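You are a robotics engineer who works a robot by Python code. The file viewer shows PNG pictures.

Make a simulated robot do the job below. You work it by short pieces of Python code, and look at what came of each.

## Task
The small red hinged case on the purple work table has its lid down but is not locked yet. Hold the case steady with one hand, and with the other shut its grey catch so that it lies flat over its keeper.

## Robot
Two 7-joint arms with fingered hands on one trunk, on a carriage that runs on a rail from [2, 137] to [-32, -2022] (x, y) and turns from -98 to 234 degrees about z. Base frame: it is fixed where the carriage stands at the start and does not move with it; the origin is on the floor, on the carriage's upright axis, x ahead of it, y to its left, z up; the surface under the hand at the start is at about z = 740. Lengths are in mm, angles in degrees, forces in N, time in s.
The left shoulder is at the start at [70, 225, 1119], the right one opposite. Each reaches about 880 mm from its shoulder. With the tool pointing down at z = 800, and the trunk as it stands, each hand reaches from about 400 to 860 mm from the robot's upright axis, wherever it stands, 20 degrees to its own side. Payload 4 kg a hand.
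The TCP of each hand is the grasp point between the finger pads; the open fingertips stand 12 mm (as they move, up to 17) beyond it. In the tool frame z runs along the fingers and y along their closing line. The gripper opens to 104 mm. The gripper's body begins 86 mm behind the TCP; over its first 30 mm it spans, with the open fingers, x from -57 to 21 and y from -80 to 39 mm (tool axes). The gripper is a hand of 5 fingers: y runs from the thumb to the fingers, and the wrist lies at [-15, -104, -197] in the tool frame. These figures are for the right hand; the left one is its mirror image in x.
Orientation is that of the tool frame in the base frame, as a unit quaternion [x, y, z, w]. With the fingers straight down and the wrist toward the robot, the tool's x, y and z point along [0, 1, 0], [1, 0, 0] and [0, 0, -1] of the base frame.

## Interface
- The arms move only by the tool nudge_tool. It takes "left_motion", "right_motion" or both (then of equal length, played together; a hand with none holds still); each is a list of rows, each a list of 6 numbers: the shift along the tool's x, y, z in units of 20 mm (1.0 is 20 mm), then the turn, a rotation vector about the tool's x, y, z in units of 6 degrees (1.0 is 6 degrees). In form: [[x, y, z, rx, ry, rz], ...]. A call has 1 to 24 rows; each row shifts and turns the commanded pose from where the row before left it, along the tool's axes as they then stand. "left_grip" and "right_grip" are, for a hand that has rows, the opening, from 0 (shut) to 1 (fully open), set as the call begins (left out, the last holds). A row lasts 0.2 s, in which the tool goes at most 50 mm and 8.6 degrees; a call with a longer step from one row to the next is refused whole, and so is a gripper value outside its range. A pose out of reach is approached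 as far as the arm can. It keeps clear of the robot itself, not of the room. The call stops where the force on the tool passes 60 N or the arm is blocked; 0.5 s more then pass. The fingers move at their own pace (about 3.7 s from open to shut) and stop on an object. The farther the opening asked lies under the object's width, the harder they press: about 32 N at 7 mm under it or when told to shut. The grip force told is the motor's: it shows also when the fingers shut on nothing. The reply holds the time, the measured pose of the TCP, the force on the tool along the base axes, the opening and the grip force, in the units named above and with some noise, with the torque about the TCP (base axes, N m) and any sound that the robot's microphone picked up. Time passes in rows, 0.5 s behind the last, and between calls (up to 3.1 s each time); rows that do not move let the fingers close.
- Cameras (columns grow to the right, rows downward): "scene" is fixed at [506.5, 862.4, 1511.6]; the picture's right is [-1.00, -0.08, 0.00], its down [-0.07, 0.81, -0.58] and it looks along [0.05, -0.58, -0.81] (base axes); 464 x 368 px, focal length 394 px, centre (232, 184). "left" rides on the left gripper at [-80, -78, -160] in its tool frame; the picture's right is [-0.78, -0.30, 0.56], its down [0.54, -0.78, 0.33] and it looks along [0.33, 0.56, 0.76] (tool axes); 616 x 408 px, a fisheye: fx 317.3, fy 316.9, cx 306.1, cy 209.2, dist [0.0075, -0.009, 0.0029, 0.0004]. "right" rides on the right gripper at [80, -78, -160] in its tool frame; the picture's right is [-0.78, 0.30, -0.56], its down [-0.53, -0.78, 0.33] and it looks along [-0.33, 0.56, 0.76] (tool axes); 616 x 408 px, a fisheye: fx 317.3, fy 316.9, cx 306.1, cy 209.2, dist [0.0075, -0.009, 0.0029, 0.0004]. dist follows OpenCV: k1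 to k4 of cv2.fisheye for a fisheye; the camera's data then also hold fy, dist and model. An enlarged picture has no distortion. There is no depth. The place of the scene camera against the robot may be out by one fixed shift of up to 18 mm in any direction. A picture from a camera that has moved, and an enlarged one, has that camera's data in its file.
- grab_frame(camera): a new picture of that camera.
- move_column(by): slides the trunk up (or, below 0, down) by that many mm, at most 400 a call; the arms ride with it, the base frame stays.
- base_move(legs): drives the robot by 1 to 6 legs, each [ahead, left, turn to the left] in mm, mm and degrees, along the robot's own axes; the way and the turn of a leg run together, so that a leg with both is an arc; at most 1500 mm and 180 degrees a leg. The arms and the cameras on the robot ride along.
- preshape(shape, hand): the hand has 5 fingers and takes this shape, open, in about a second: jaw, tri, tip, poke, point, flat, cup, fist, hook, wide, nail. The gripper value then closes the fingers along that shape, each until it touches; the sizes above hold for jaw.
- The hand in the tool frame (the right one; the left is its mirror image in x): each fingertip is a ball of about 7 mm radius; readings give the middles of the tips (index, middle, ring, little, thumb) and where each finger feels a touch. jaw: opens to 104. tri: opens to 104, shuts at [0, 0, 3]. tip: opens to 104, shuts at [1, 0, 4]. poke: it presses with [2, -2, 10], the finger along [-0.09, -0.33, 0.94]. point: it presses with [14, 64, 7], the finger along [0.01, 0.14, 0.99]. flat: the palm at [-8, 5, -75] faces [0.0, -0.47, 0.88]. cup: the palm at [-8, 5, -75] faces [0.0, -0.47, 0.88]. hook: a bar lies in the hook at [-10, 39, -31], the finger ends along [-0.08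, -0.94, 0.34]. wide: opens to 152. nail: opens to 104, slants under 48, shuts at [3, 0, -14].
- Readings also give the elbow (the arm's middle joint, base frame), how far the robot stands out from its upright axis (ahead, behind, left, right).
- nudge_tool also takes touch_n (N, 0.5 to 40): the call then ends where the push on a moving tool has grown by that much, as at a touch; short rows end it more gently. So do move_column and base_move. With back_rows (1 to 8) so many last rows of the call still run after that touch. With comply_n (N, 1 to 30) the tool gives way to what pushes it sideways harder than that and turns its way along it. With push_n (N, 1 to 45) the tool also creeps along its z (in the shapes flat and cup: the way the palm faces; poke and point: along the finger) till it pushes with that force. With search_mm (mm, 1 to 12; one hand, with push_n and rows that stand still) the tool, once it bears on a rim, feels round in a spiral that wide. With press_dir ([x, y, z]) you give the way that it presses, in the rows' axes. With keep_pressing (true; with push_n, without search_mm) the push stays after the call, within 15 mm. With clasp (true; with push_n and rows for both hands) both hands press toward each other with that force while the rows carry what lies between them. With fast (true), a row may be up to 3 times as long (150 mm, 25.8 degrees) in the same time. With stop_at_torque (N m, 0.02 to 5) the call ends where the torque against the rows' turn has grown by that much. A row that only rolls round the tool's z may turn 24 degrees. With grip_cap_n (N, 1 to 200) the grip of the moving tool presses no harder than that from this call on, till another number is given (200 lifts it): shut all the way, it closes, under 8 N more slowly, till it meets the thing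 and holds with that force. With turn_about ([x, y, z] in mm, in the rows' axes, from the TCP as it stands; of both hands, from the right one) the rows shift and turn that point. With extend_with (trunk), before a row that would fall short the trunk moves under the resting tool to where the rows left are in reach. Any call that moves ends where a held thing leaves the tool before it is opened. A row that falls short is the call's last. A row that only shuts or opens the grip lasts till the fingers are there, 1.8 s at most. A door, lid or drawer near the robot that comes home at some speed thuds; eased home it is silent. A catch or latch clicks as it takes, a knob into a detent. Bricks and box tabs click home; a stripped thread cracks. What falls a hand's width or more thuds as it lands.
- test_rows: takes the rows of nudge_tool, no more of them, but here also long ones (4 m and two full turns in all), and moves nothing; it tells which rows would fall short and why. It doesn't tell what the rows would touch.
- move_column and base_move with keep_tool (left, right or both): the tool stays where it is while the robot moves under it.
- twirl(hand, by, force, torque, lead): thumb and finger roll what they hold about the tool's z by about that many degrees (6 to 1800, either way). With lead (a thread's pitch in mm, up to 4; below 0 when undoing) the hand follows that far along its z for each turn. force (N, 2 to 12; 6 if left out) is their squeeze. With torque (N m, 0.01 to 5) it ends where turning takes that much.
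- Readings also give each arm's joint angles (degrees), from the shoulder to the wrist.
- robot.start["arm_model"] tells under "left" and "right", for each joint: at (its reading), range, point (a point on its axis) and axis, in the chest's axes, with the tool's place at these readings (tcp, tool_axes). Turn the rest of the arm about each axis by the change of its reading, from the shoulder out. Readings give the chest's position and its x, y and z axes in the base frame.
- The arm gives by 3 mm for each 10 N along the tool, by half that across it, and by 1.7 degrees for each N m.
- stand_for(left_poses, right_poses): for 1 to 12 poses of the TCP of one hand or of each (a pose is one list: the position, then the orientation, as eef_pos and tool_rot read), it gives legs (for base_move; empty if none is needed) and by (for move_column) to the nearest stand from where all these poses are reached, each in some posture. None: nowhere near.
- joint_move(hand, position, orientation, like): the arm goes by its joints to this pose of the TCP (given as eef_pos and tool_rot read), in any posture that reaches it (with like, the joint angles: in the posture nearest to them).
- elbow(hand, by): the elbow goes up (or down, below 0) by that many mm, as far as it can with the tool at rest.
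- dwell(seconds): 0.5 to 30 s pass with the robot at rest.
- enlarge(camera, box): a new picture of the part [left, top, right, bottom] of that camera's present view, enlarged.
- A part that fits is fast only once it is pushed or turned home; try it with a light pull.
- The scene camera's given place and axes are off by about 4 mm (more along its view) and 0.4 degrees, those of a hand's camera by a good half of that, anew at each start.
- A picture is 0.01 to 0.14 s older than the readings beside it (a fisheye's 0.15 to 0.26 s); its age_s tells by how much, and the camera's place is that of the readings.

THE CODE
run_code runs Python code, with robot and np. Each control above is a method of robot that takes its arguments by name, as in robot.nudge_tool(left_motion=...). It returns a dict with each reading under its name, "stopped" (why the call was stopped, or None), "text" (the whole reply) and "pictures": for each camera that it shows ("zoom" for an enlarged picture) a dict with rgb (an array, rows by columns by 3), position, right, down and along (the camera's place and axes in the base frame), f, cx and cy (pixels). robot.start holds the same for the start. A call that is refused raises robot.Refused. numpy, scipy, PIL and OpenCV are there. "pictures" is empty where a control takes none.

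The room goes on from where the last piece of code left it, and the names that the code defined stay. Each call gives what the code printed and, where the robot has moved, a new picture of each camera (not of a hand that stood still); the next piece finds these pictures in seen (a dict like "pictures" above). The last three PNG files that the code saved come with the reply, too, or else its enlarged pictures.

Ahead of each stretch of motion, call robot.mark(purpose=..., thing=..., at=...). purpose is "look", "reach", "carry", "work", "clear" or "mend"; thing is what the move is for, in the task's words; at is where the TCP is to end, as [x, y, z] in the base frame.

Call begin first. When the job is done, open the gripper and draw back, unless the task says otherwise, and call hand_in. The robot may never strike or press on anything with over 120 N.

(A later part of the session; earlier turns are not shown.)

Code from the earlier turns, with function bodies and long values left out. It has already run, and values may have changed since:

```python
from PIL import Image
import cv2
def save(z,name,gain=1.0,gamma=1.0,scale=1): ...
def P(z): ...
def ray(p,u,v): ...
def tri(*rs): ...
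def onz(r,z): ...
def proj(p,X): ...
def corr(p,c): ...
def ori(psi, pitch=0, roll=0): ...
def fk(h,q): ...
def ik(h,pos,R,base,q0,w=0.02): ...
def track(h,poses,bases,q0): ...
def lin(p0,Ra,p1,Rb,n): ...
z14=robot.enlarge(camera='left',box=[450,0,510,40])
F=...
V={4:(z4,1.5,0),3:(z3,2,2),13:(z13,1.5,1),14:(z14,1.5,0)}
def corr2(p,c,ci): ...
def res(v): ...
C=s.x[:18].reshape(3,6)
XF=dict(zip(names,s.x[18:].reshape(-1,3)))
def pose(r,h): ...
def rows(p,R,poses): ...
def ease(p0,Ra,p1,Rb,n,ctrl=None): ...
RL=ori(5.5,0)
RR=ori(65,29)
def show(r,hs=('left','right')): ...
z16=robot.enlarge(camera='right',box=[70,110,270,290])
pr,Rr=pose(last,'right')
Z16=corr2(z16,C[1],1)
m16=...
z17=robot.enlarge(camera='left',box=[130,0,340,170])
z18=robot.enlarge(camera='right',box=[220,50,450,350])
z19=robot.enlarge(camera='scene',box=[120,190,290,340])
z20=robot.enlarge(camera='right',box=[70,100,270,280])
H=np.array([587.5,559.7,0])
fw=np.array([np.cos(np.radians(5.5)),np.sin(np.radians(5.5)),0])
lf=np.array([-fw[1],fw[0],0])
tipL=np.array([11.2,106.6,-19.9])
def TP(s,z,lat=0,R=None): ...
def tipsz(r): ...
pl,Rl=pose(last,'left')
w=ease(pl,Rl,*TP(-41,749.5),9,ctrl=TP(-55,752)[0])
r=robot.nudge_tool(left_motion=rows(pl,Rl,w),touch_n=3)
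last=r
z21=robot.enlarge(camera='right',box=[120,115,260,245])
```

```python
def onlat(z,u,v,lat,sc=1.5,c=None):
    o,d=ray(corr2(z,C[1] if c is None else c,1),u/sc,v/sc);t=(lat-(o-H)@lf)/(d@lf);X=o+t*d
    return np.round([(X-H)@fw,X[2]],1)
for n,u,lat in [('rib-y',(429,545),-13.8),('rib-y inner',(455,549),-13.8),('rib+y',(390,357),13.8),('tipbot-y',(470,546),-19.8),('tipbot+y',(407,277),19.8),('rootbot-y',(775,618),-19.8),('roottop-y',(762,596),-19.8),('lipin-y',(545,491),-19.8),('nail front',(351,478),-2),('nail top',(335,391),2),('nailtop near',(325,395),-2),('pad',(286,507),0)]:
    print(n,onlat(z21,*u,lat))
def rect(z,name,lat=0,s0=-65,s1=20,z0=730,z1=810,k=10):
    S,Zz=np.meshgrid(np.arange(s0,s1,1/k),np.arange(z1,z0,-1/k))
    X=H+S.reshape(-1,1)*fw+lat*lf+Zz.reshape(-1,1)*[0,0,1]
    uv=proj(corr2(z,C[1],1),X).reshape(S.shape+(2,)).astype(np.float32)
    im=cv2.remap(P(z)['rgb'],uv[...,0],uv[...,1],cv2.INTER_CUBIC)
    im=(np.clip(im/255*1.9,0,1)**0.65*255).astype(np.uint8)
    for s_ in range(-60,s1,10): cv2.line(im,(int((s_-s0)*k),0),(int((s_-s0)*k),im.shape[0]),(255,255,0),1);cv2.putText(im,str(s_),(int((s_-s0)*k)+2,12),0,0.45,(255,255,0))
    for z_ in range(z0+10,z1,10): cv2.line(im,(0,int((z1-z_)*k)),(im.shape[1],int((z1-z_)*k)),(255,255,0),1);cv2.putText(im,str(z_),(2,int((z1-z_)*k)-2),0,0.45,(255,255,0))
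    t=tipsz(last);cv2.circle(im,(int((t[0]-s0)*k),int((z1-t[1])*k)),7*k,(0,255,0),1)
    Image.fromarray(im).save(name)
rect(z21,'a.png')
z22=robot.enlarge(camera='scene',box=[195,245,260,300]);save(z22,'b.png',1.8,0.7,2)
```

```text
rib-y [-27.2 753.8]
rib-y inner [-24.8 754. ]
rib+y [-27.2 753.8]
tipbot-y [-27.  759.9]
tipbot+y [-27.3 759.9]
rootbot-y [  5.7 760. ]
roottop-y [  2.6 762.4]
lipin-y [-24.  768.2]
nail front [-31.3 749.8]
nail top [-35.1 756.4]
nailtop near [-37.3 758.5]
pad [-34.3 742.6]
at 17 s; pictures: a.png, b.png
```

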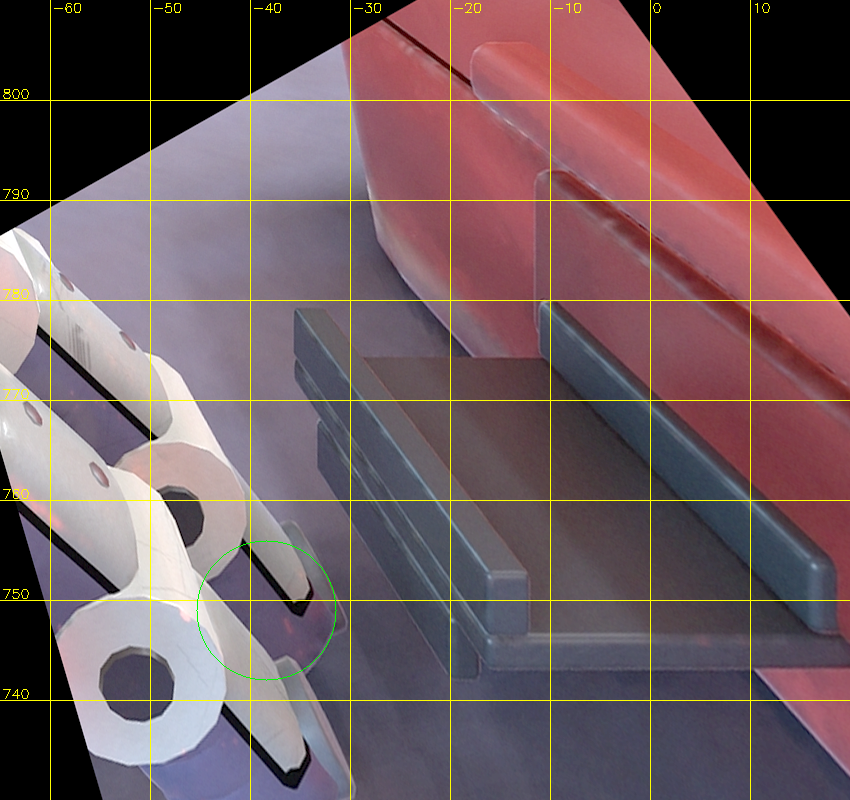

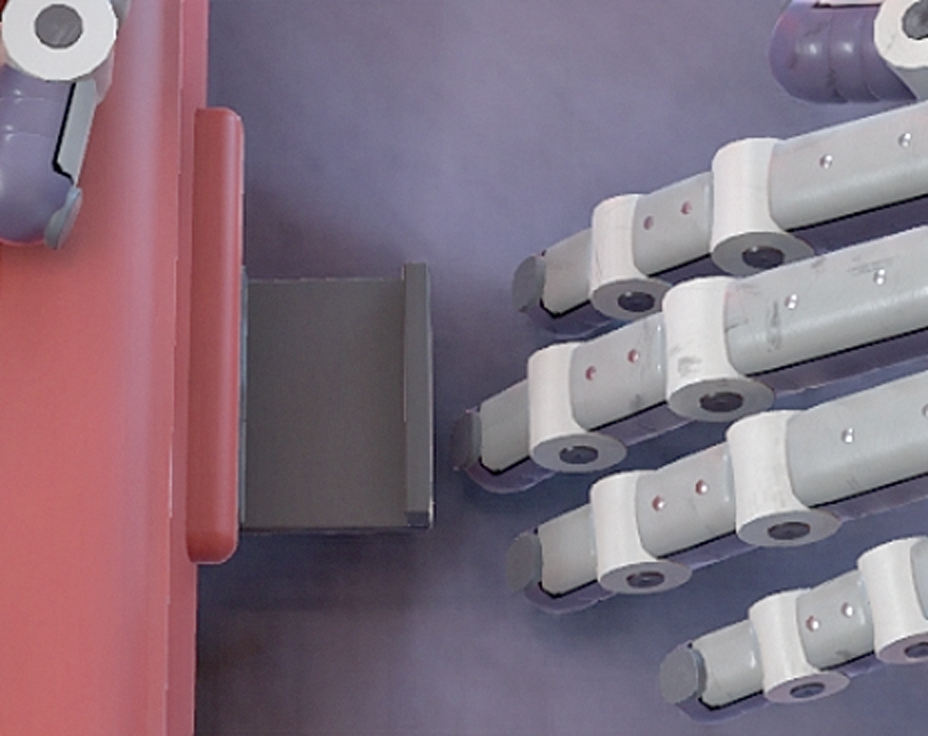

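```python
hs,hz,rho=4.0,763.0,32.5
def ball(phi,al):
    ph,al=np.radians([phi,al]);return hs-rho*np.cos(ph)-7.2*np.cos(al),hz+rho*np.sin(ph)-7.2*np.sin(al)
path=[(-35.3,748.5),(-32.6,748.7)]+[ball(p,47) for p in (-11,-4,4,12,20,28,35)]
print(np.round(path,1).tolist())
pl,Rl=pose(last,'left');w=[TP(*q) for q in path]
robot.mark(purpose='work',thing='grey catch',at=[float(x) for x in TP(-11,790)[0]])
r=robot.nudge_tool(left_motion=rows(pl,Rl,w),touch_n=12);show(r);last=r;print(tipsz(r))
z23=robot.enlarge(camera='right',box=[120,95,270,235]);save(z23,'a.png',1.9,0.65,1.5);rect(z23,'b.png')
```

```text
[[-35.3, 748.5], [-32.6, 748.7], [-32.8, 751.5], [-33.3, 755.5], [-33.3, 760.0], [-32.7, 764.5], [-31.5, 768.8], [-29.6, 773.0], [-27.5, 776.4]]
stopped: None t 18.9 chest [-0.3, 128.2, 1119.5]
left [451.2 534.8 756.8] F [-7.7, -1.3, -1.3] M [0.02, -0.01, 0.04] q [33.1, 35.1, -39.5, 100.4, 35.8, -68.8, 20.3] elbow [39.9, 603.3, 889.1]
   tips tool [[-12.3, 96.2, -24.8], [9.9, 99.2, -11.4], [32.4, 98.4, -24.3], [55.0, 76.1, -36.3], [-39.9, 55.9, -47.5]]
   tips base [[548.2, 532.3, 781.4], [549.0, 554.6, 767.8], [546.0, 577.0, 780.5], [521.6, 597.4, 792.4], [510.9, 501.0, 804.4]]
right [641.3 508.4 753.1] F [1.7, 0.3, 16.5] M [0.37, 0.14, -0.03] q [69.8, 8.6, -99.0, 49.9, -143.3, 5.9, -132.2] elbow [461.4, 63.2, 999.8]
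   tips tool [[11.9, 96.6, -25.6], [-11.0, 105.1, -20.4], [-31.8, 98.7, -25.3], [-55.5, 75.8, -37.4], [39.8, 57.1, -47.1]]
   tips base [[662.4, 580.4, 820.2], [687.3, 579.8, 819.2], [702.9, 563.8, 820.4], [713.4, 530.3, 820.5], [618.2, 551.4, 821.5]]
  * left_touch : [None, [5.7, 106.4, -10.1], None, None, None]
  * right_still pressing with : 18
  * right_touch : [[11.9, 93.7, -19.2], [-11.0, 104.7, -15.3], [-32.3, 95.3, -20.2], None, [22.9, 1.8, -67.3]]
  * left joints allow a turn about the tool's z of : [180.0, -100.0]
[-38.9 767.8  -1.4]
at 19 s; pictures: scene, right, left, a.png, b.png
```

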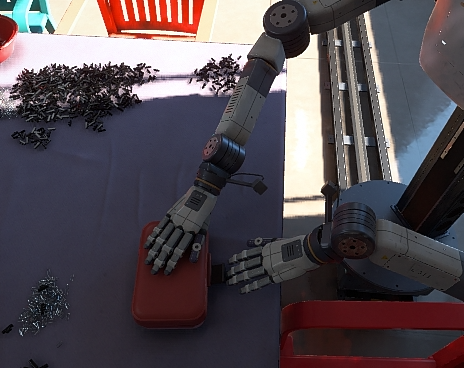

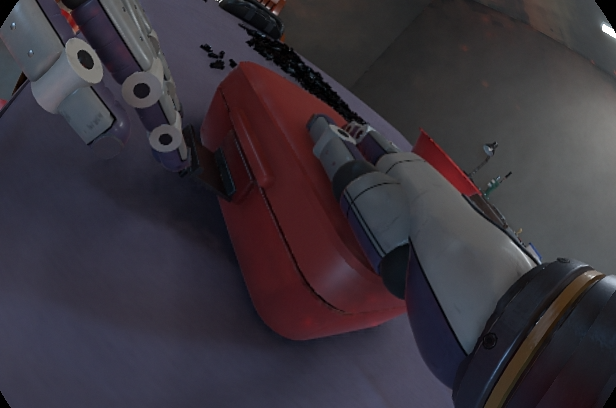

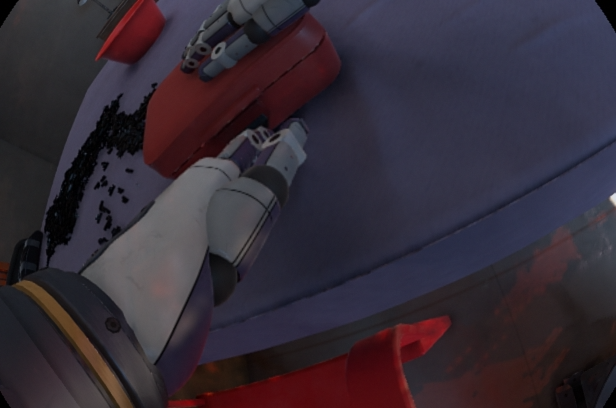

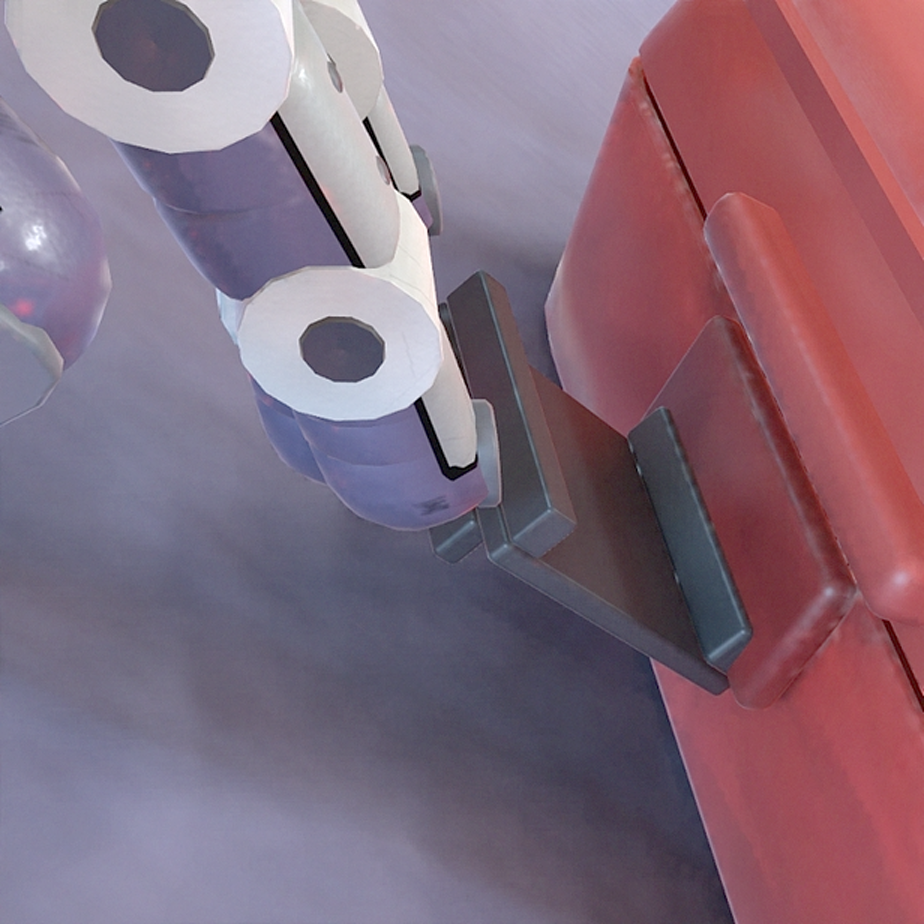

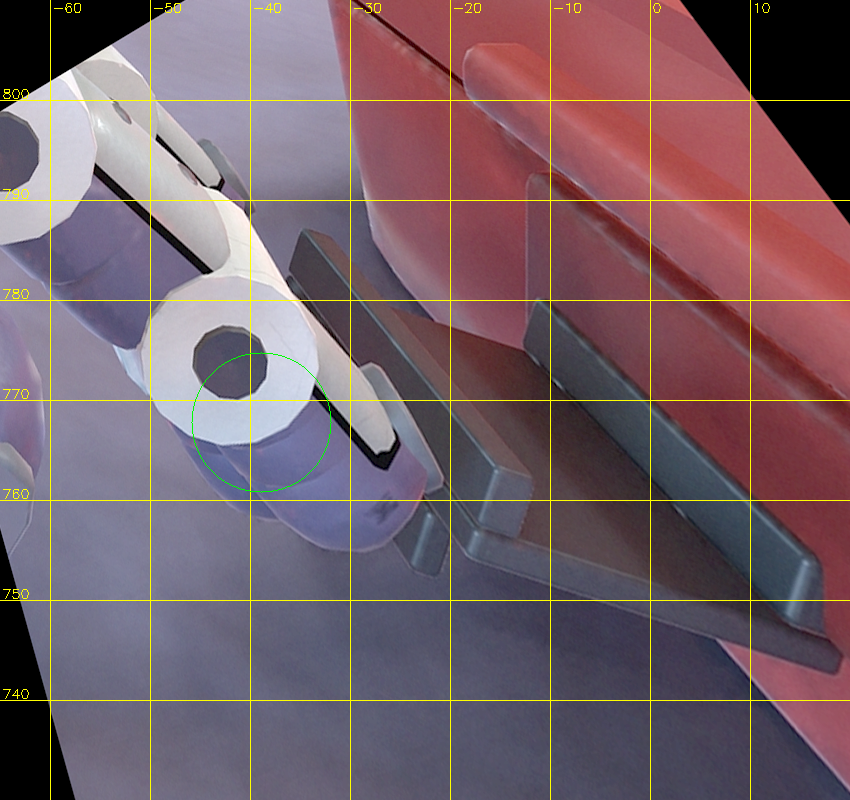

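```python
for n,u,lat in [('rib-y',(434,555),-13.8),('rib-y inner',(456,563),-13.8),('tipbot-y',(489,559),-19.8),('rootbot-y',(718,696),-19.8),('roottop-y',(730,682),-19.8),('lipin-y',(577,521),-19.8),('bartop',(751,632),-19.8),('keeper front',(872,590),-33.5),('keeper top',(905,565),-33.5),('keeper bottom',(893,620),-33.5)]:
    print(n,onlat(z23,*u,lat))
cam=dict(robot.start['pictures']['left']);cam.update({k:P(z14)[k] for k in ('position','right','down','along')})
print('seat rear',onz(ray(cam,327,358),430),onz(ray(cam,512,347),430),'arm rear',onz(ray(cam,555,395),640),onz(ray(cam,255,387),640),'arm front',onz(ray(cam,520,170),640))
q=np.array(last['left_joint angles'])
base=(0,128,25.6,1119.5)
for pit in (20,26,33):
    pl,Rl=pose(last,'left')
    w=lin(pl,Rl,*TP(-30,752,R=ori(5.5,15)),8)+lin(*TP(-30,752,R=ori(5.5,15)),*TP(-10,790,R=ori(5.5,pit)),8)
    o=track('left',w,[base]*16,q);print(pit,*o[7]);print(pit,*o[-1])
    print(robot.test_rows(left_motion=rows(pl,Rl,w))['text'])
```

```text
rib-y [-30.6 763.5]
rib-y inner [-28.2 763.2]
tipbot-y [-28.8 769.4]
rootbot-y [  2.8 759.3]
roottop-y [  2.9 761.6]
lipin-y [-23.5 776.5]
bartop [  1.  769.2]
keeper front [ -1.5 788.5]
keeper top [ -0.2 792.4]
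keeper bottom [  3.1 785.8]
seat rear [ -10.2 1048.6  430. ] [ 20.3 610.2 430. ] arm rear [-42.8 548.4 640. ] [ -70.3 1092.1  640. ] arm front [308.5 576.7 640. ]
20 [ 21.  35. -37.  99.  23. -45.  22.] 0.0 [ -9. 580. 859.] [309. 537. 869.]
20 [ 23.  34. -36.  99.  22. -43.  22.] 0.0 [  2. 578. 860.] [319. 538. 884.]
every row is in reach
left fingertips at the last pose, as now bent (base frame): [[571.0, 535.0, 791.0], [576.0, 558.0, 780.0], [569.0, 579.0, 791.0], [542.0, 600.0, 796.0], [529.0, 503.0, 798.0]]
26 [ 21.  35. -37.  99.  23. -45.  22.] 0.0 [ -9. 580. 859.] [309. 537. 869.]
26 [ 19.  32. -35.  97.  17. -34.  23.] 0.0 [ -8. 565. 848.] [311. 537. 857.]
every row is in reach
left fingertips at the last pose, as now bent (base frame): [[571.0, 535.0, 790.0], [577.0, 558.0, 780.0], [569.0, 579.0, 790.0], [542.0, 600.0, 792.0], [528.0, 503.0, 792.0]]
33 [ 21.  35. -37.  99.  23. -45.  22.] 0.0 [ -9. 580. 859.] [309. 537. 869.]
33 [ 15.  29. -32.  93.  11. -23.  24.] 0.0 [-15. 545. 833.] [305. 536. 824.]
every row is in reach
left fingertips at the last pose, as now bent (base frame): [[571.0, 535.0, 789.0], [579.0, 558.0, 779.0], [569.0, 579.0, 789.0], [542.0, 600.0, 788.0], [528.0, 503.0, 785.0]]
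at 19 s; pictures: scene
```

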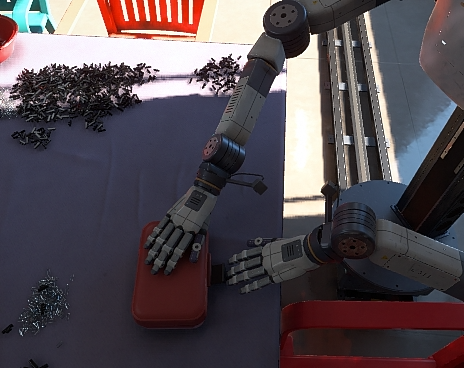

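```python
def TQ(s,z,pit,lat=0): return TP(s,z,lat,ori(5.5,pit))
pl,Rl=pose(last,'left')
w=[TQ(*q) for q in [(-34.5,773.5,0.5),(-39,770,2),(-43,766,4.5),(-44.5,761,8),(-44.5,756,11.5),(-43,753,14),(-41.5,752,15)]]
robot.mark(purpose='mend',thing='grey catch',at=[float(x) for x in w[-1][0]])
r=robot.nudge_tool(left_motion=rows(pl,Rl,w));show(r);last=r;print(tipsz(r))
z24=robot.enlarge(camera='right',box=[120,95,270,235]);save(z24,'a.png',1.9,0.65,1.5);rect(z24,'b.png')
```

```text
stopped: None t 20.9 chest [0.0, 128.0, 1119.5]
left [452.1 537.3 704.6] F [-0.1, 0.1, -0.2] M [0.0, -0.04, -0.01] q [19.4, 36.1, -37.1, 100.3, 22.0, -44.2, 22.6] elbow [-17.0, 578.4, 859.1]
   tips tool [[-12.3, 96.2, -24.8], [11.0, 106.2, -19.0], [32.4, 98.4, -24.3], [55.0, 76.1, -36.3], [-39.9, 55.9, -47.5]]
   tips base [[539.1, 532.6, 753.9], [548.0, 556.8, 751.2], [537.2, 577.3, 754.4], [510.5, 597.5, 760.3], [496.9, 500.9, 764.9]]
right [642.8 508.  753.3] F [-1.3, -0.2, 17.4] M [0.48, -0.16, -0.09] q [69.3, 8.6, -97.8, 50.0, -144.3, 6.2, -132.5] elbow [465.1, 62.9, 996.1]
   tips tool [[11.6, 95.9, -24.6], [-11.1, 106.2, -19.0], [-32.8, 98.6, -23.8], [-55.5, 75.8, -37.4], [40.6, 56.9, -47.2]]
   tips base [[664.0, 579.4, 819.5], [689.5, 580.4, 819.1], [705.4, 563.1, 819.7], [714.7, 529.5, 821.1], [618.7, 550.9, 821.8]]
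  * right_still pressing with : 18
  * right_touch : [[11.3, 92.9, -20.3], [-11.3, 103.4, -15.6], [-33.6, 95.5, -18.6], None, [21.8, 2.1, -67.1]]
  * left joints allow a turn about the tool's z of : [200.0, -90.0]
[-39.5 751.2   0.9]
at 21 s; pictures: scene, right, left, a.png, b.png
```

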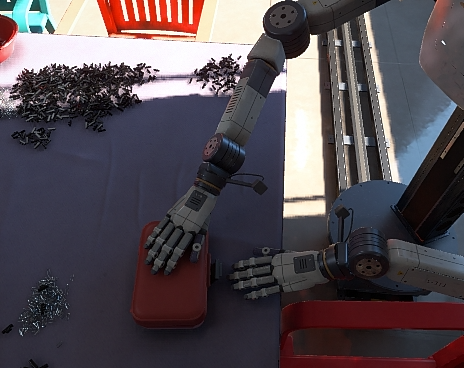

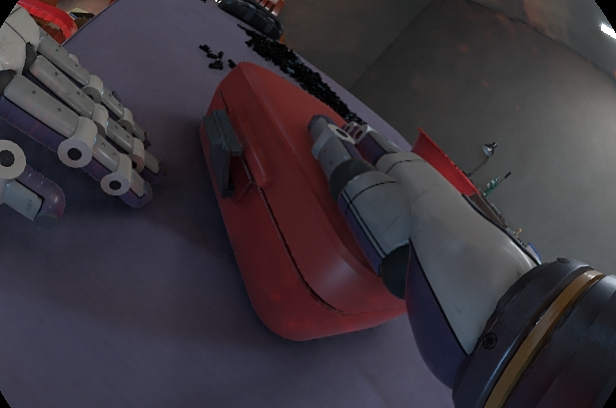

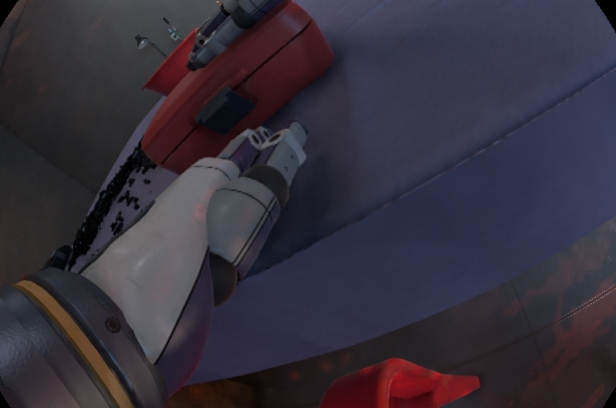

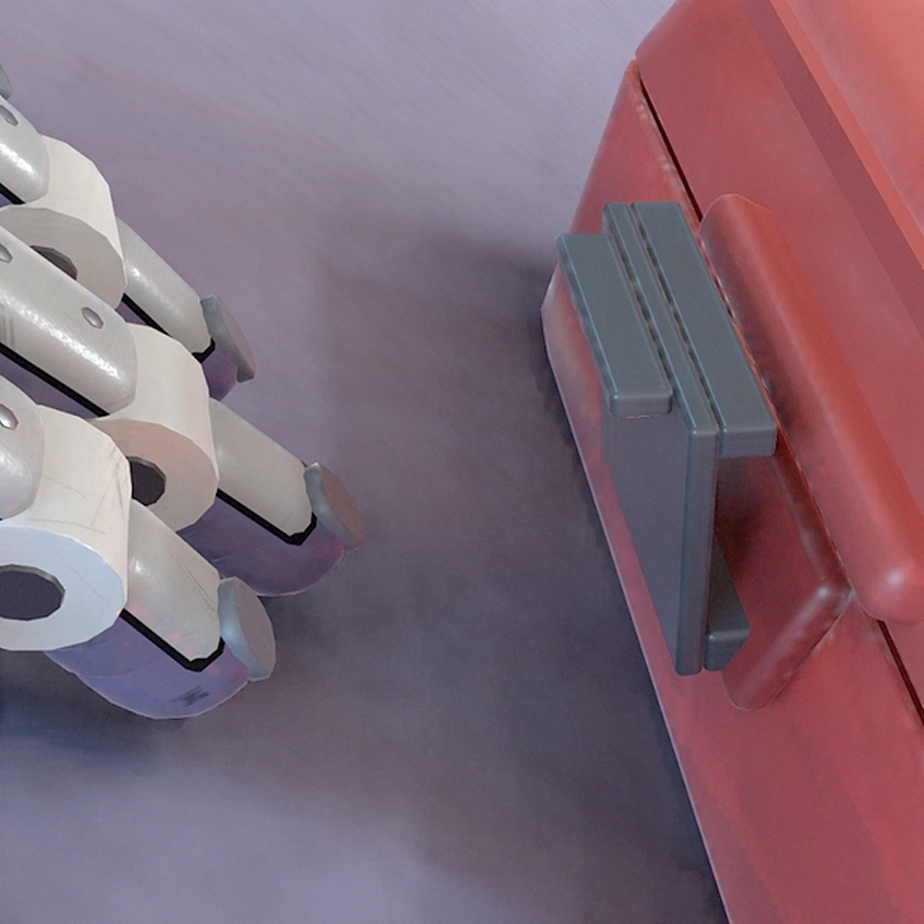

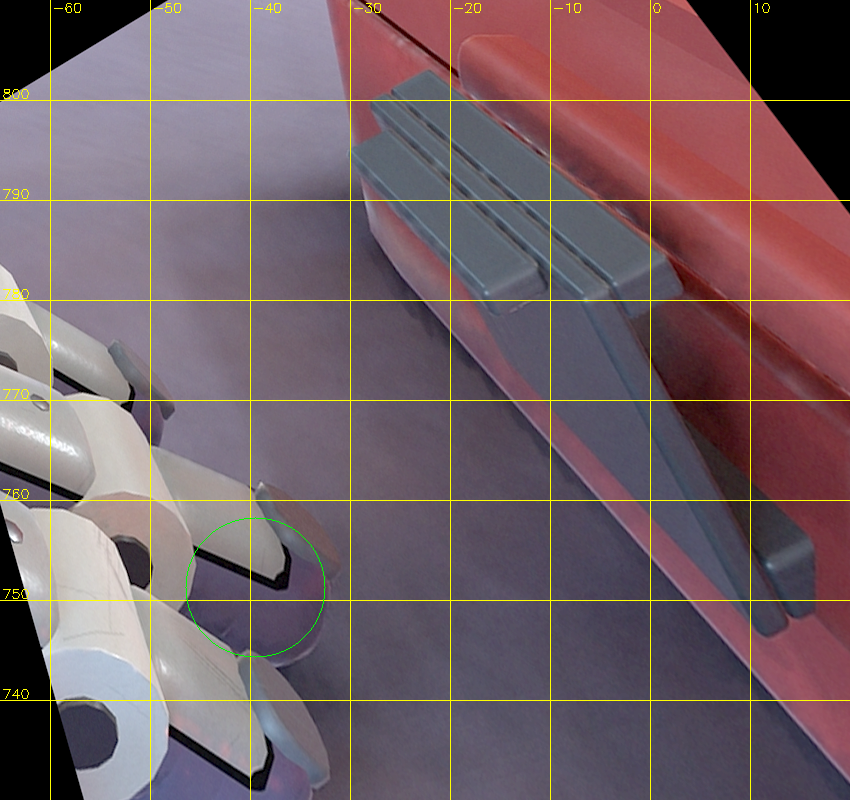

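```python
for n,u,lat in [('rib-y',(611,400),-13.8),('rib-y inner',(610,416),-13.8),('tipbot-y',(690,432),-19.8),('rootbot-y',(677,674),-19.8),('lipin-y',(775,456),-19.8)]:
    print(n,onlat(z24,*u,lat))
pl,Rl=pose(last,'left')
w=[TQ(*q) for q in [(-37.5,755,16.5),(-34.5,760,18.5),(-31,765,21),(-27,769.5,23.5),(-23,773,26),(-19.5,776,28),(-16.8,778.7,29),(-14.6,781,29),(-13,782.7,29),(-11.5,784,29),(-10.2,784.5,29),(-9,784.8,29),(-8,785,29)]]
robot.mark(purpose='work',thing='grey catch',at=[float(x) for x in w[-1][0]])
r=robot.nudge_tool(left_motion=rows(pl,Rl,w),touch_n=18);show(r);last=r;print(tipsz(r))
z25=robot.enlarge(camera='right',box=[150,85,300,225]);save(z25,'a.png',1.9,0.65,1.5);rect(z25,'b.png',lat=-19.8)
```

```text
rib-y [-24.3 788.1]
rib-y inner [-23.4 786.5]
tipbot-y [-19.3 791.3]
rootbot-y [ -3.7 762.7]
lipin-y [-10.2 792.1]
stopped: None t 24.2 chest [-0.2, 128.2, 1119.5]
left [495.3 540.5 716.3] F [-8.7, -1.7, -1.7] M [0.03, -0.5, 0.08] q [16.4, 30.2, -32.8, 94.5, 12.8, -27.9, 23.3] elbow [-10.4, 551.6, 834.2]
   tips tool [[-12.3, 96.2, -24.8], [10.8, 103.8, -16.4], [32.4, 98.4, -24.3], [55.0, 76.1, -36.3], [-39.9, 55.9, -47.5]]
   tips base [[567.6, 535.7, 785.3], [575.9, 559.8, 781.7], [565.2, 580.4, 785.9], [537.6, 600.3, 785.4], [524.5, 503.5, 785.2]]
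right [642.1 508.9 753.3] F [2.3, 2.2, 18.1] M [0.46, 0.07, -0.03] q [69.7, 8.6, -98.7, 49.7, -143.6, 5.9, -132.3] elbow [460.6, 66.0, 998.0]
   tips tool [[12.6, 97.0, -24.0], [-10.0, 105.7, -20.3], [-31.5, 97.9, -24.4], [-55.5, 75.8, -37.4], [37.2, 56.4, -47.3]]
   tips base [[663.1, 581.8, 819.5], [687.6, 580.7, 820.0], [703.3, 563.6, 819.9], [714.1, 530.2, 821.0], [621.0, 550.0, 821.6]]
  * left_touch : [None, [8.2, 110.7, -15.6], None, None, None]
  * right_still pressing with : 18
  * right_touch : [[11.9, 94.1, -20.4], [-9.7, 104.5, -14.6], [-32.3, 95.1, -18.9], None, [24.4, 2.2, -66.7]]
  * left joints allow a turn about the tool's z of : [30.0, -50.0]
[-11.5 781.7   1.2]
at 24 s; pictures: scene, right, left, a.png, b.png
```

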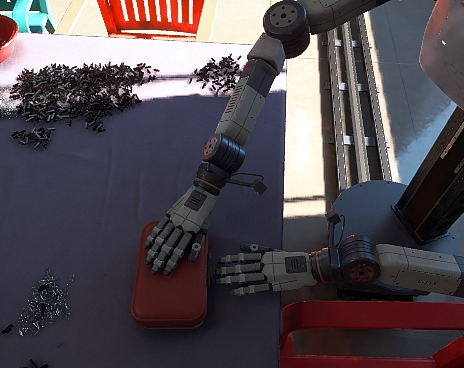

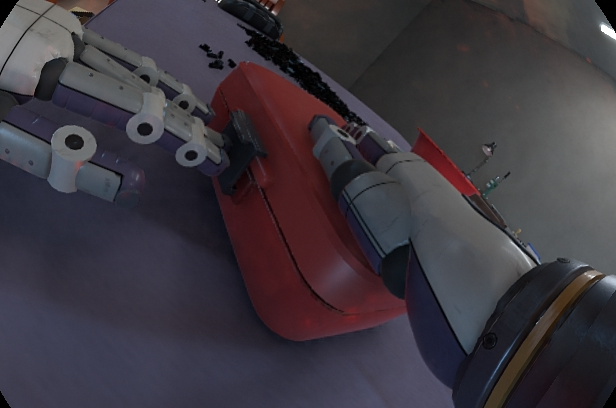

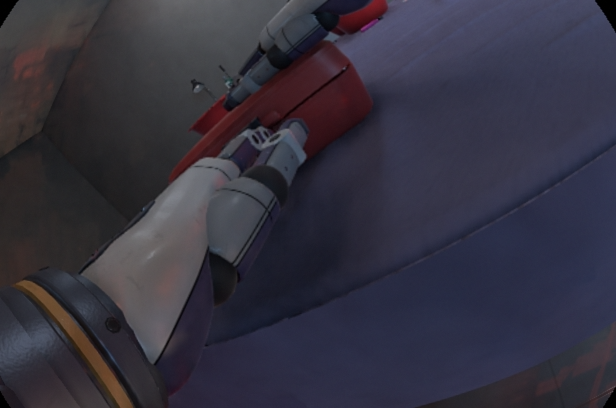

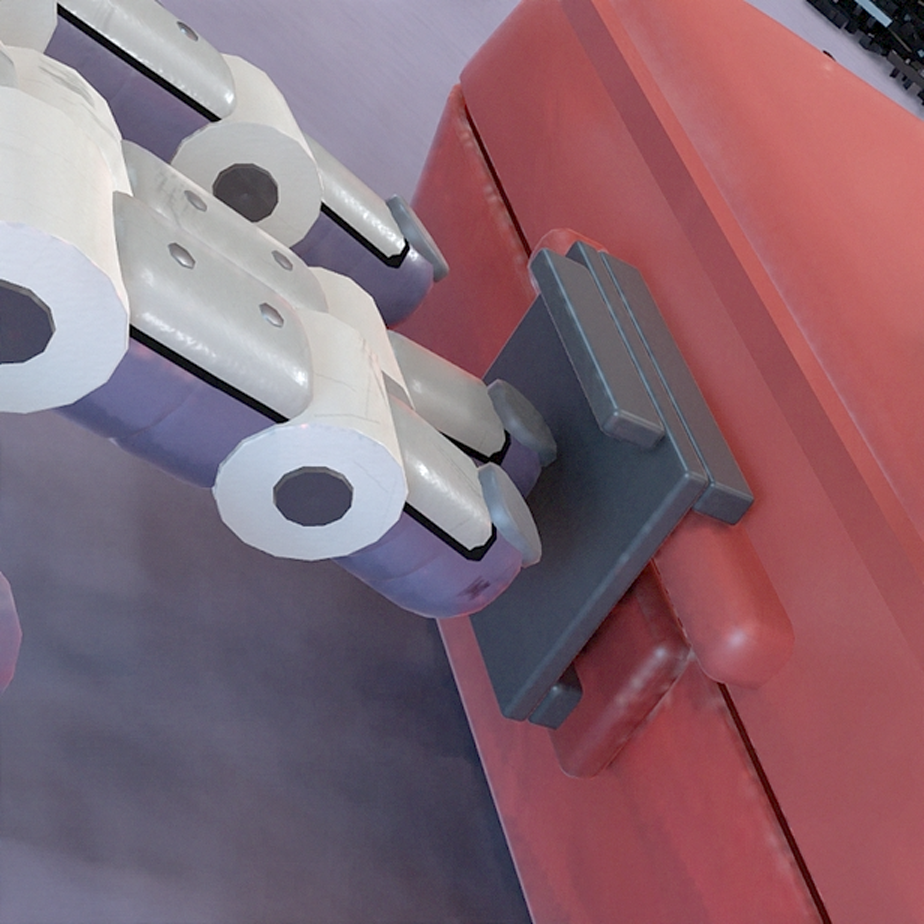

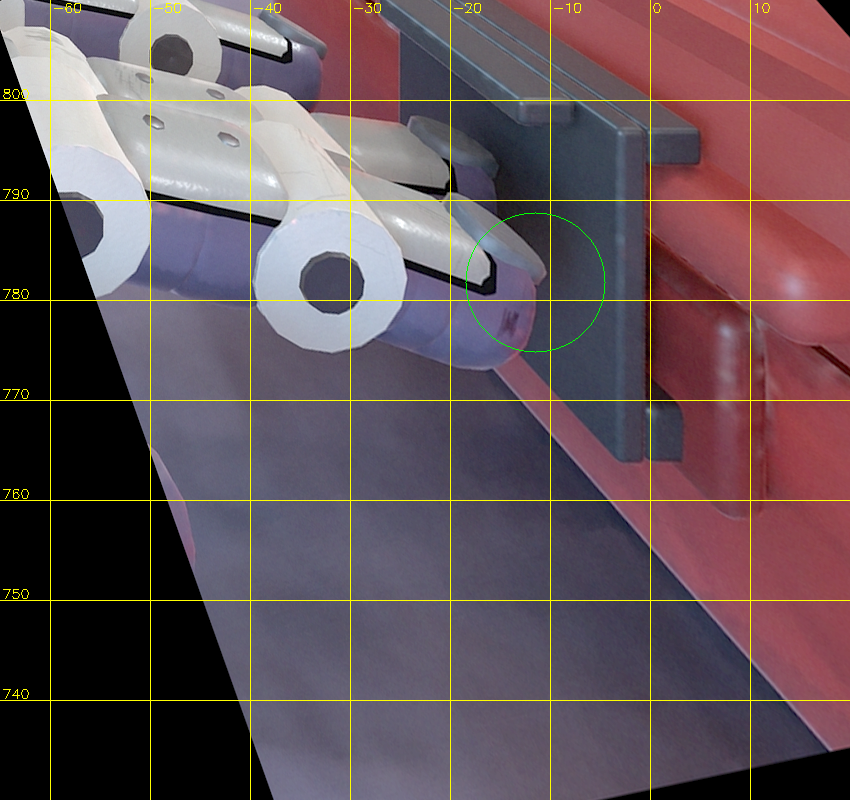

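```python
print(last['text'])
a=onlat(z25,690,478,-19.8);b=onlat(z25,503,715,-19.8);print(a,b,np.degrees(np.arctan2(a[1]-b[1],b[0]-a[0])))
```

```text
clock: 24.2
left_eef_pos: [495.3, 540.5, 716.3]
left_tool_rot: [0.647, 0.718, 0.189, 0.171]
left_wrist_force: [-8.7, -1.7, -1.7]
left_moment: [0.03, -0.5, 0.08]
left_gripper_width: 96.1
left_finger_force: 0.1
left_shape: flat
left_fingertips: [[-12.3, 96.2, -24.8], [10.8, 103.8, -16.4], [32.4, 98.4, -24.3], [55.0, 76.1, -36.3], [-39.9, 55.9, -47.5]]
left_touch: [-, [8.2, 110.7, -15.6], -, -, -]
left_joint angles: [16.4, 30.2, -32.8, 94.5, 12.8, -27.9, 23.3]
left_elbow: [-10.4, 551.6, 834.2]
right_eef_pos: [642.1, 508.9, 753.3]
right_tool_rot: [0.213, 0.948, 0.233, 0.048]
right_wrist_force: [2.3, 2.2, 18.1]
right_still pressing with: 18
right_moment: [0.46, 0.07, -0.03]
right_gripper_width: 0.0
right_finger_force: 0.0
right_shape: flat
right_fingertips: [[12.6, 97.0, -24.0], [-10.0, 105.7, -20.3], [-31.5, 97.9, -24.4], [-55.5, 75.8, -37.4], [37.2, 56.4, -47.3]]
right_touch: [[11.9, 94.1, -20.4], [-9.7, 104.5, -14.6], [-32.3, 95.1, -18.9], -, [24.4, 2.2, -66.7]]
right_joint angles: [69.7, 8.6, -98.7, 49.7, -143.6, 5.9, -132.3]
right_elbow: [460.6, 66.0, 998.0]
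left joints allow a turn about the tool's z of: [30.0, -50.0]
trunk travel left (down, up): [-614.0, 326.0]
robot x, y, heading: [4.7, 129.3, 25.6]
stands out: [833.0, 1170.0, 466.0, 2180.0]
chest position: [-0.2, 128.2, 1119.5]
chest axes: [[0.9019, 0.4318, 0.0031], [-0.4318, 0.9019, 0.0], [-0.0028, -0.0013, 1.0]]
[ -2.5 796.6] [ -3.1 764. ] 91.05440450352184
at 24 s; pictures: none, as the robot has not moved
```

```python
pl,Rl=pose(last,'left')
w=[(pl+fw*d+[0,0,0.2*d],Rl) for d in (1,2,3)]
robot.mark(purpose='work',thing='grey catch',at=[float(x) for x in w[-1][0]])
r=robot.nudge_tool(left_motion=rows(pl,Rl,w),touch_n=10);show(r);last=r;print(tipsz(r))
z26=robot.enlarge(camera='right',box=[150,85,300,225]);rect(z26,'b.png',lat=-19.8)
```

```text
stopped: None t 25.3 chest [-0.2, 128.3, 1119.5]
left [499.  539.4 715.1] F [-10.6, -0.4, -2.3] M [0.01, -0.51, 0.07] q [16.8, 29.9, -33.0, 93.9, 12.8, -27.7, 23.2] elbow [-9.3, 552.6, 837.4]
   tips tool [[-12.3, 96.2, -24.8], [11.1, 103.8, -21.1], [32.4, 98.4, -24.3], [55.0, 76.1, -36.3], [-39.9, 55.9, -47.5]]
   tips base [[571.3, 534.6, 784.2], [577.2, 558.7, 784.8], [568.8, 579.2, 784.9], [541.2, 599.1, 784.3], [528.1, 502.3, 784.0]]
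right [642.6 508.7 753.1] F [2.3, 1.2, 17.2] M [0.41, 0.06, -0.24] q [69.5, 8.6, -98.4, 49.7, -143.8, 6.1, -132.3] elbow [460.6, 66.0, 998.0]
   tips tool [[11.5, 96.2, -25.3], [-11.0, 107.5, -20.0], [-33.7, 97.7, -23.7], [-55.5, 75.8, -37.4], [36.5, 58.2, -47.5]]
   tips base [[664.3, 580.1, 819.9], [689.9, 581.7, 820.2], [706.0, 562.6, 818.8], [714.7, 530.0, 820.7], [622.9, 551.0, 822.4]]
  * left_touch : [None, [7.8, 112.1, -18.3], None, None, None]
  * right_still pressing with : 18
  * right_touch : [[11.9, 93.0, -20.2], [-11.7, 104.5, -15.7], [-32.5, 95.5, -20.0], None, [24.7, 2.9, -67.1]]
  * left joints allow a turn about the tool's z of : [30.0, -50.0]
[-10.3 784.8  -0. ]
at 26 s; pictures: scene, right, b.png
```

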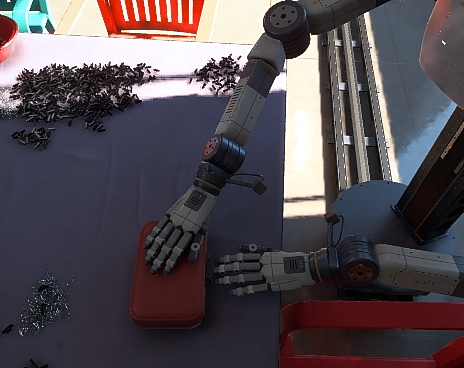

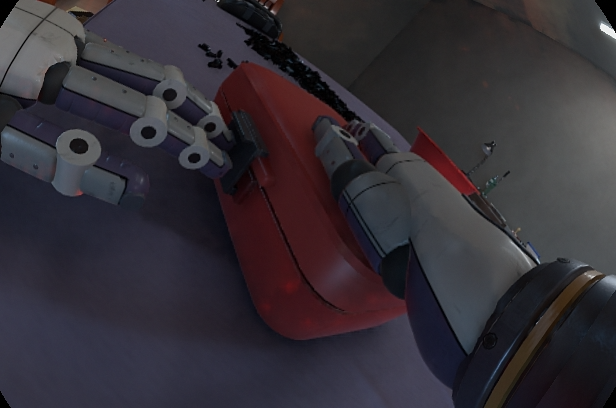

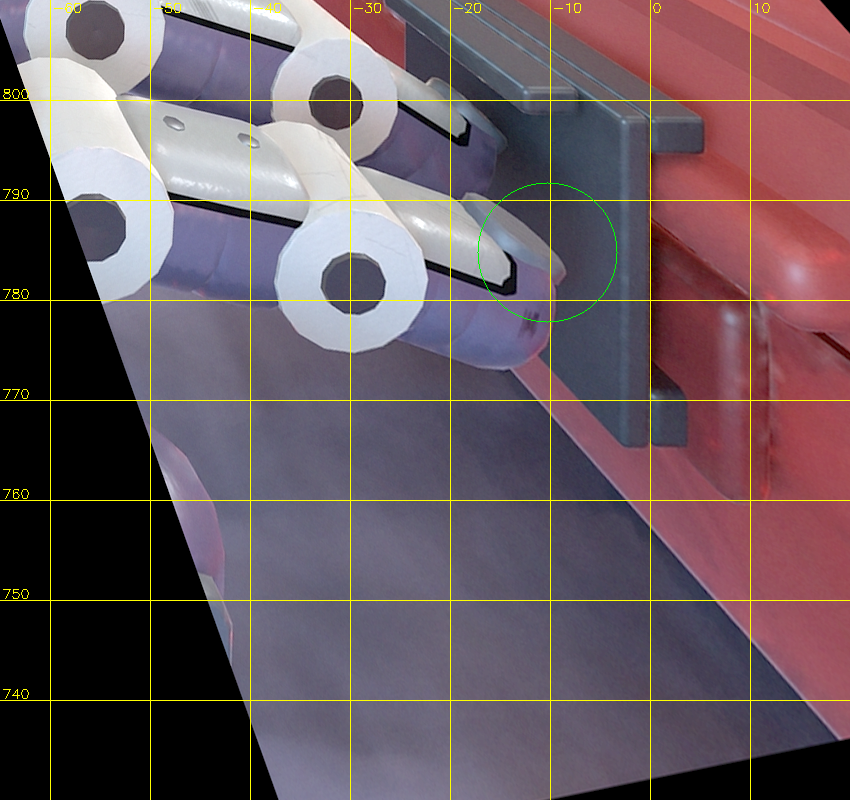

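```python
pl,Rl=pose(last,'left')
w=[TQ(*q) for q in [(-14,784,29),(-22,784.5,28.5),(-33,787,27),(-45,794,24.5),(-57,805,21.5),(-67,819,18.5),(-74,832,16),(-78,842,14.5),(-80,847,14)]]
robot.mark(purpose='clear',thing='grey catch',at=[float(x) for x in w[-1][0]])
r=robot.nudge_tool(left_motion=rows(pl,Rl,w));show(r);last=r;print(tipsz(r))
z27=robot.enlarge(camera='right',box=[170,85,300,215]);save(z27,'a.png',1.9,0.65,1.3);rect(z27,'b.png',lat=-19.8)
z28=robot.enlarge(camera='left',box=[140,40,340,220]);save(z28,'c.png',1.9,0.65,1.3)
```

```text
stopped: None t 27.8 chest [-0.2, 128.0, 1119.7]
left [413.7 532.3 803.9] F [0.4, -0.8, -0.9] M [0.01, 0.0, -0.02] q [22.8, 44.9, -33.2, 117.2, 31.4, -59.5, 26.5] elbow [-29.9, 619.1, 898.4]
   tips tool [[-12.3, 96.2, -24.8], [10.3, 106.0, -20.0], [32.4, 98.4, -24.3], [55.0, 76.1, -36.3], [-39.9, 55.9, -47.5]]
   tips base [[502.5, 528.3, 850.0], [511.0, 551.8, 847.4], [500.7, 573.1, 849.7], [474.3, 593.4, 856.1], [460.7, 496.9, 863.2]]
right [644.2 509.5 754.3] F [-0.4, -1.2, 17.3] M [0.51, -0.19, -0.24] q [69.1, 8.7, -97.3, 50.0, -144.8, 6.5, -132.6] elbow [460.3, 62.6, 995.5]
   tips tool [[10.5, 95.4, -25.0], [-11.0, 105.7, -18.7], [-33.7, 97.7, -23.7], [-55.6, 76.4, -36.2], [38.3, 58.1, -46.8]]
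   tips base [[666.2, 579.8, 820.7], [690.8, 581.5, 819.7], [707.3, 563.3, 820.3], [716.6, 531.7, 821.4], [622.7, 552.7, 822.9]]
  * right_still pressing with : 18
  * right_touch : [[11.3, 94.3, -20.3], [-10.7, 103.9, -14.8], [-33.3, 94.5, -19.6], [-55.6, 73.0, -30.6], [22.4, 3.0, -67.1]]
  * left joints allow a turn about the tool's z of : [210.0, -100.0]
[-76.9 847.4  -0.6]
at 28 s; pictures: scene, right, left, a.png, b.png, c.png
```

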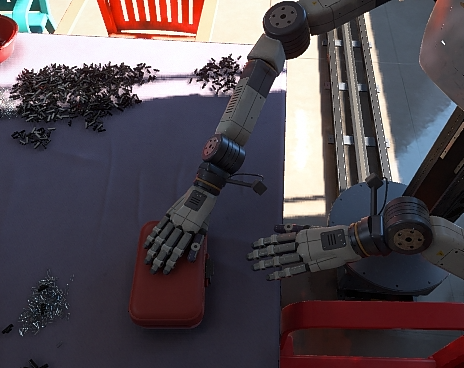

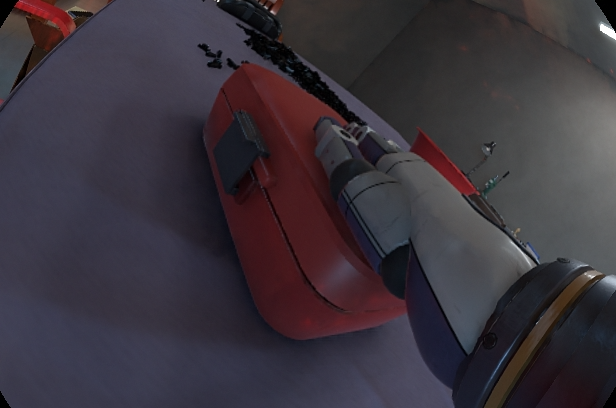

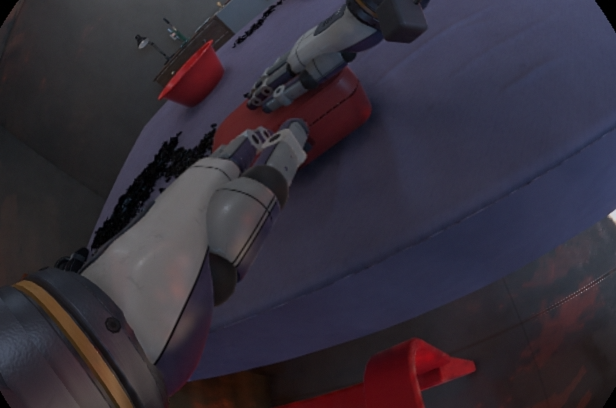

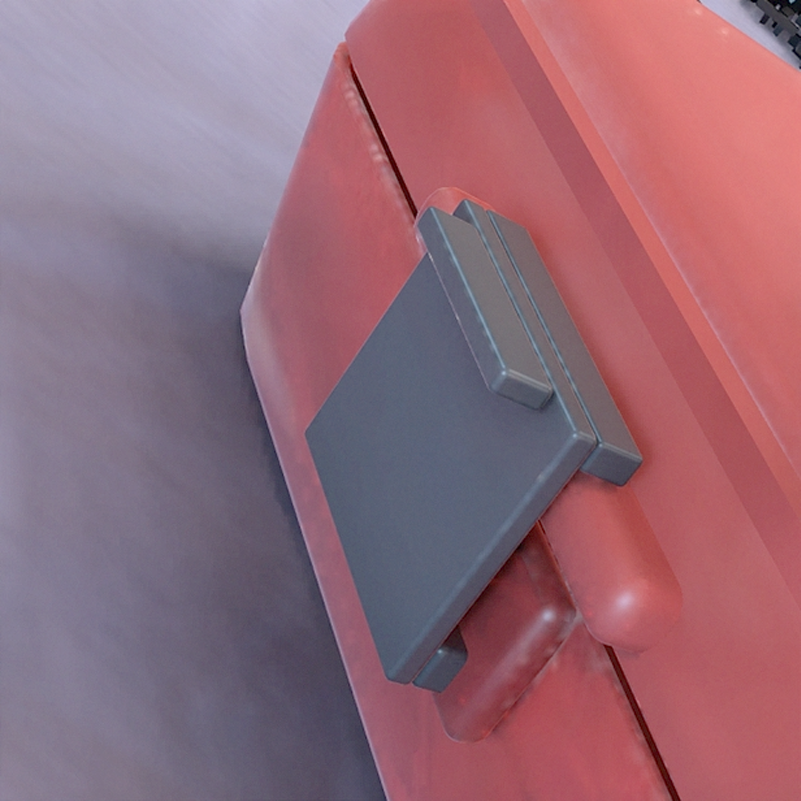

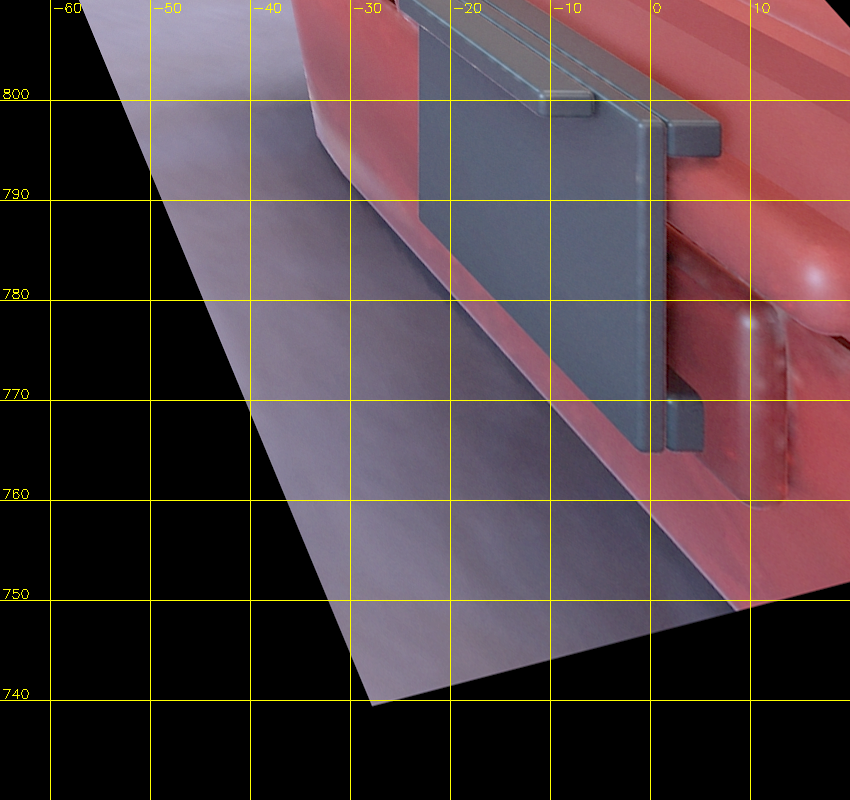

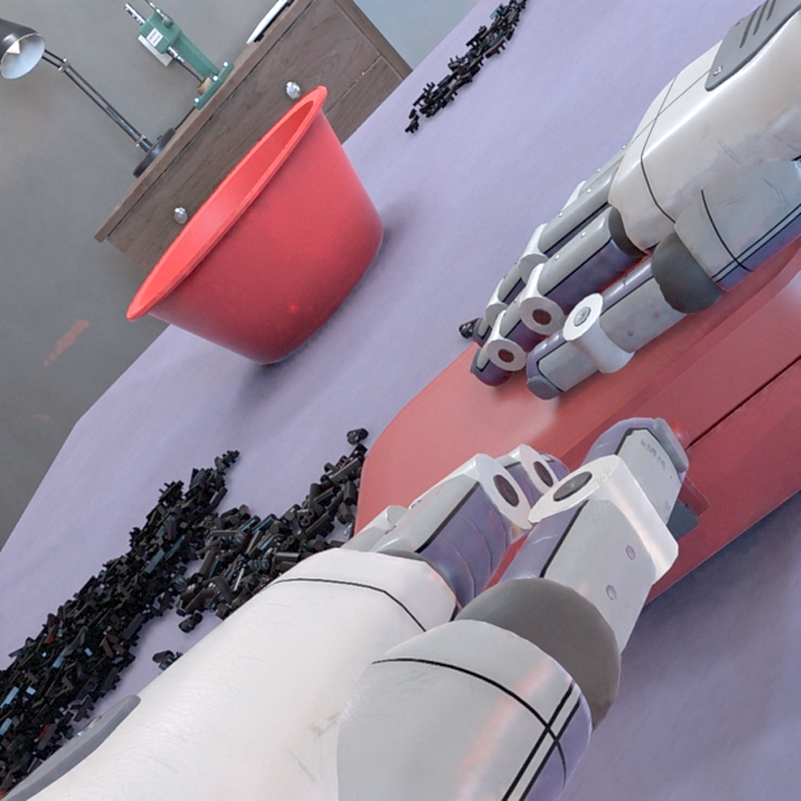

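```python
pr,Rr=pose(last,'right')
w=ease(pr,Rr,pr+[-22,-50,105],Rr,9,ctrl=pr+[0,0,65])
print(robot.test_rows(right_motion=rows(pr,Rr,w))['text'])
robot.mark(purpose='clear',thing='small red hinged case',at=[float(x) for x in w[-1][0]])
r=robot.nudge_tool(right_motion=rows(pr,Rr,w),right_grip=1.0);show(r);last=r
Rp=r['pictures']['right'] if 'right' in r['pictures'] else robot.grab_frame(camera='right')['pictures']['right']
u,v=proj(Rp,[588,560,780])[0];print(u,v)
z29=robot.enlarge(camera='right',box=[int(u-45),int(v-45),int(u+45),int(v+45)]);save(z29,'a.png',1.9,0.65,1.3);rect(z29,'b.png',lat=-19.8)
z30=robot.enlarge(camera='scene',box=[120,205,250,340]);save(z30,'c.png',1.6,0.7,2)
```

```text
every row is in reach
right fingertips at the last pose, as now bent (base frame): [[643.0, 533.0, 911.0], [668.0, 534.0, 910.0], [684.0, 516.0, 911.0], [693.0, 484.0, 912.0], [600.0, 505.0, 914.0]]
stopped: None t 30.1 chest [1.4, 129.6, 1119.1]
left [415.4 534.1 803.3] F [0.8, 0.3, 0.2] M [-0.04, -0.02, -0.03] q [22.7, 44.9, -33.2, 117.2, 31.4, -59.5, 26.6] elbow [-29.9, 619.1, 898.4]
   tips tool [[-12.3, 96.2, -24.8], [10.3, 106.0, -20.0], [32.4, 98.4, -24.3], [55.0, 76.1, -36.3], [-39.9, 55.9, -47.5]]
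   tips base [[504.2, 530.2, 849.3], [512.8, 553.6, 846.6], [502.4, 574.9, 848.9], [476.1, 595.3, 855.4], [462.5, 498.8, 862.6]]
right [620.7 460.5 846.6] F [1.2, -0.8, 0.0] M [0.02, -0.02, 0.01] q [77.6, 23.8, -95.3, 78.5, -144.2, 21.4, -129.4] elbow [494.5, -17.3, 1047.0]
   tips tool [[12.2, 97.1, -24.5], [-10.3, 105.2, -19.0], [-33.0, 96.9, -23.8], [-54.2, 76.2, -37.4], [41.2, 56.0, -46.4]]
   tips base [[641.9, 534.8, 911.4], [666.4, 534.1, 910.0], [683.0, 515.8, 910.7], [691.8, 484.6, 913.8], [596.0, 504.9, 912.9]]
  * right joints allow a turn about the tool's z of : [150.0, -80.0]
188.38737173923775 207.17538787276334
at 30 s; pictures: scene, right, a.png, b.png, c.png
```

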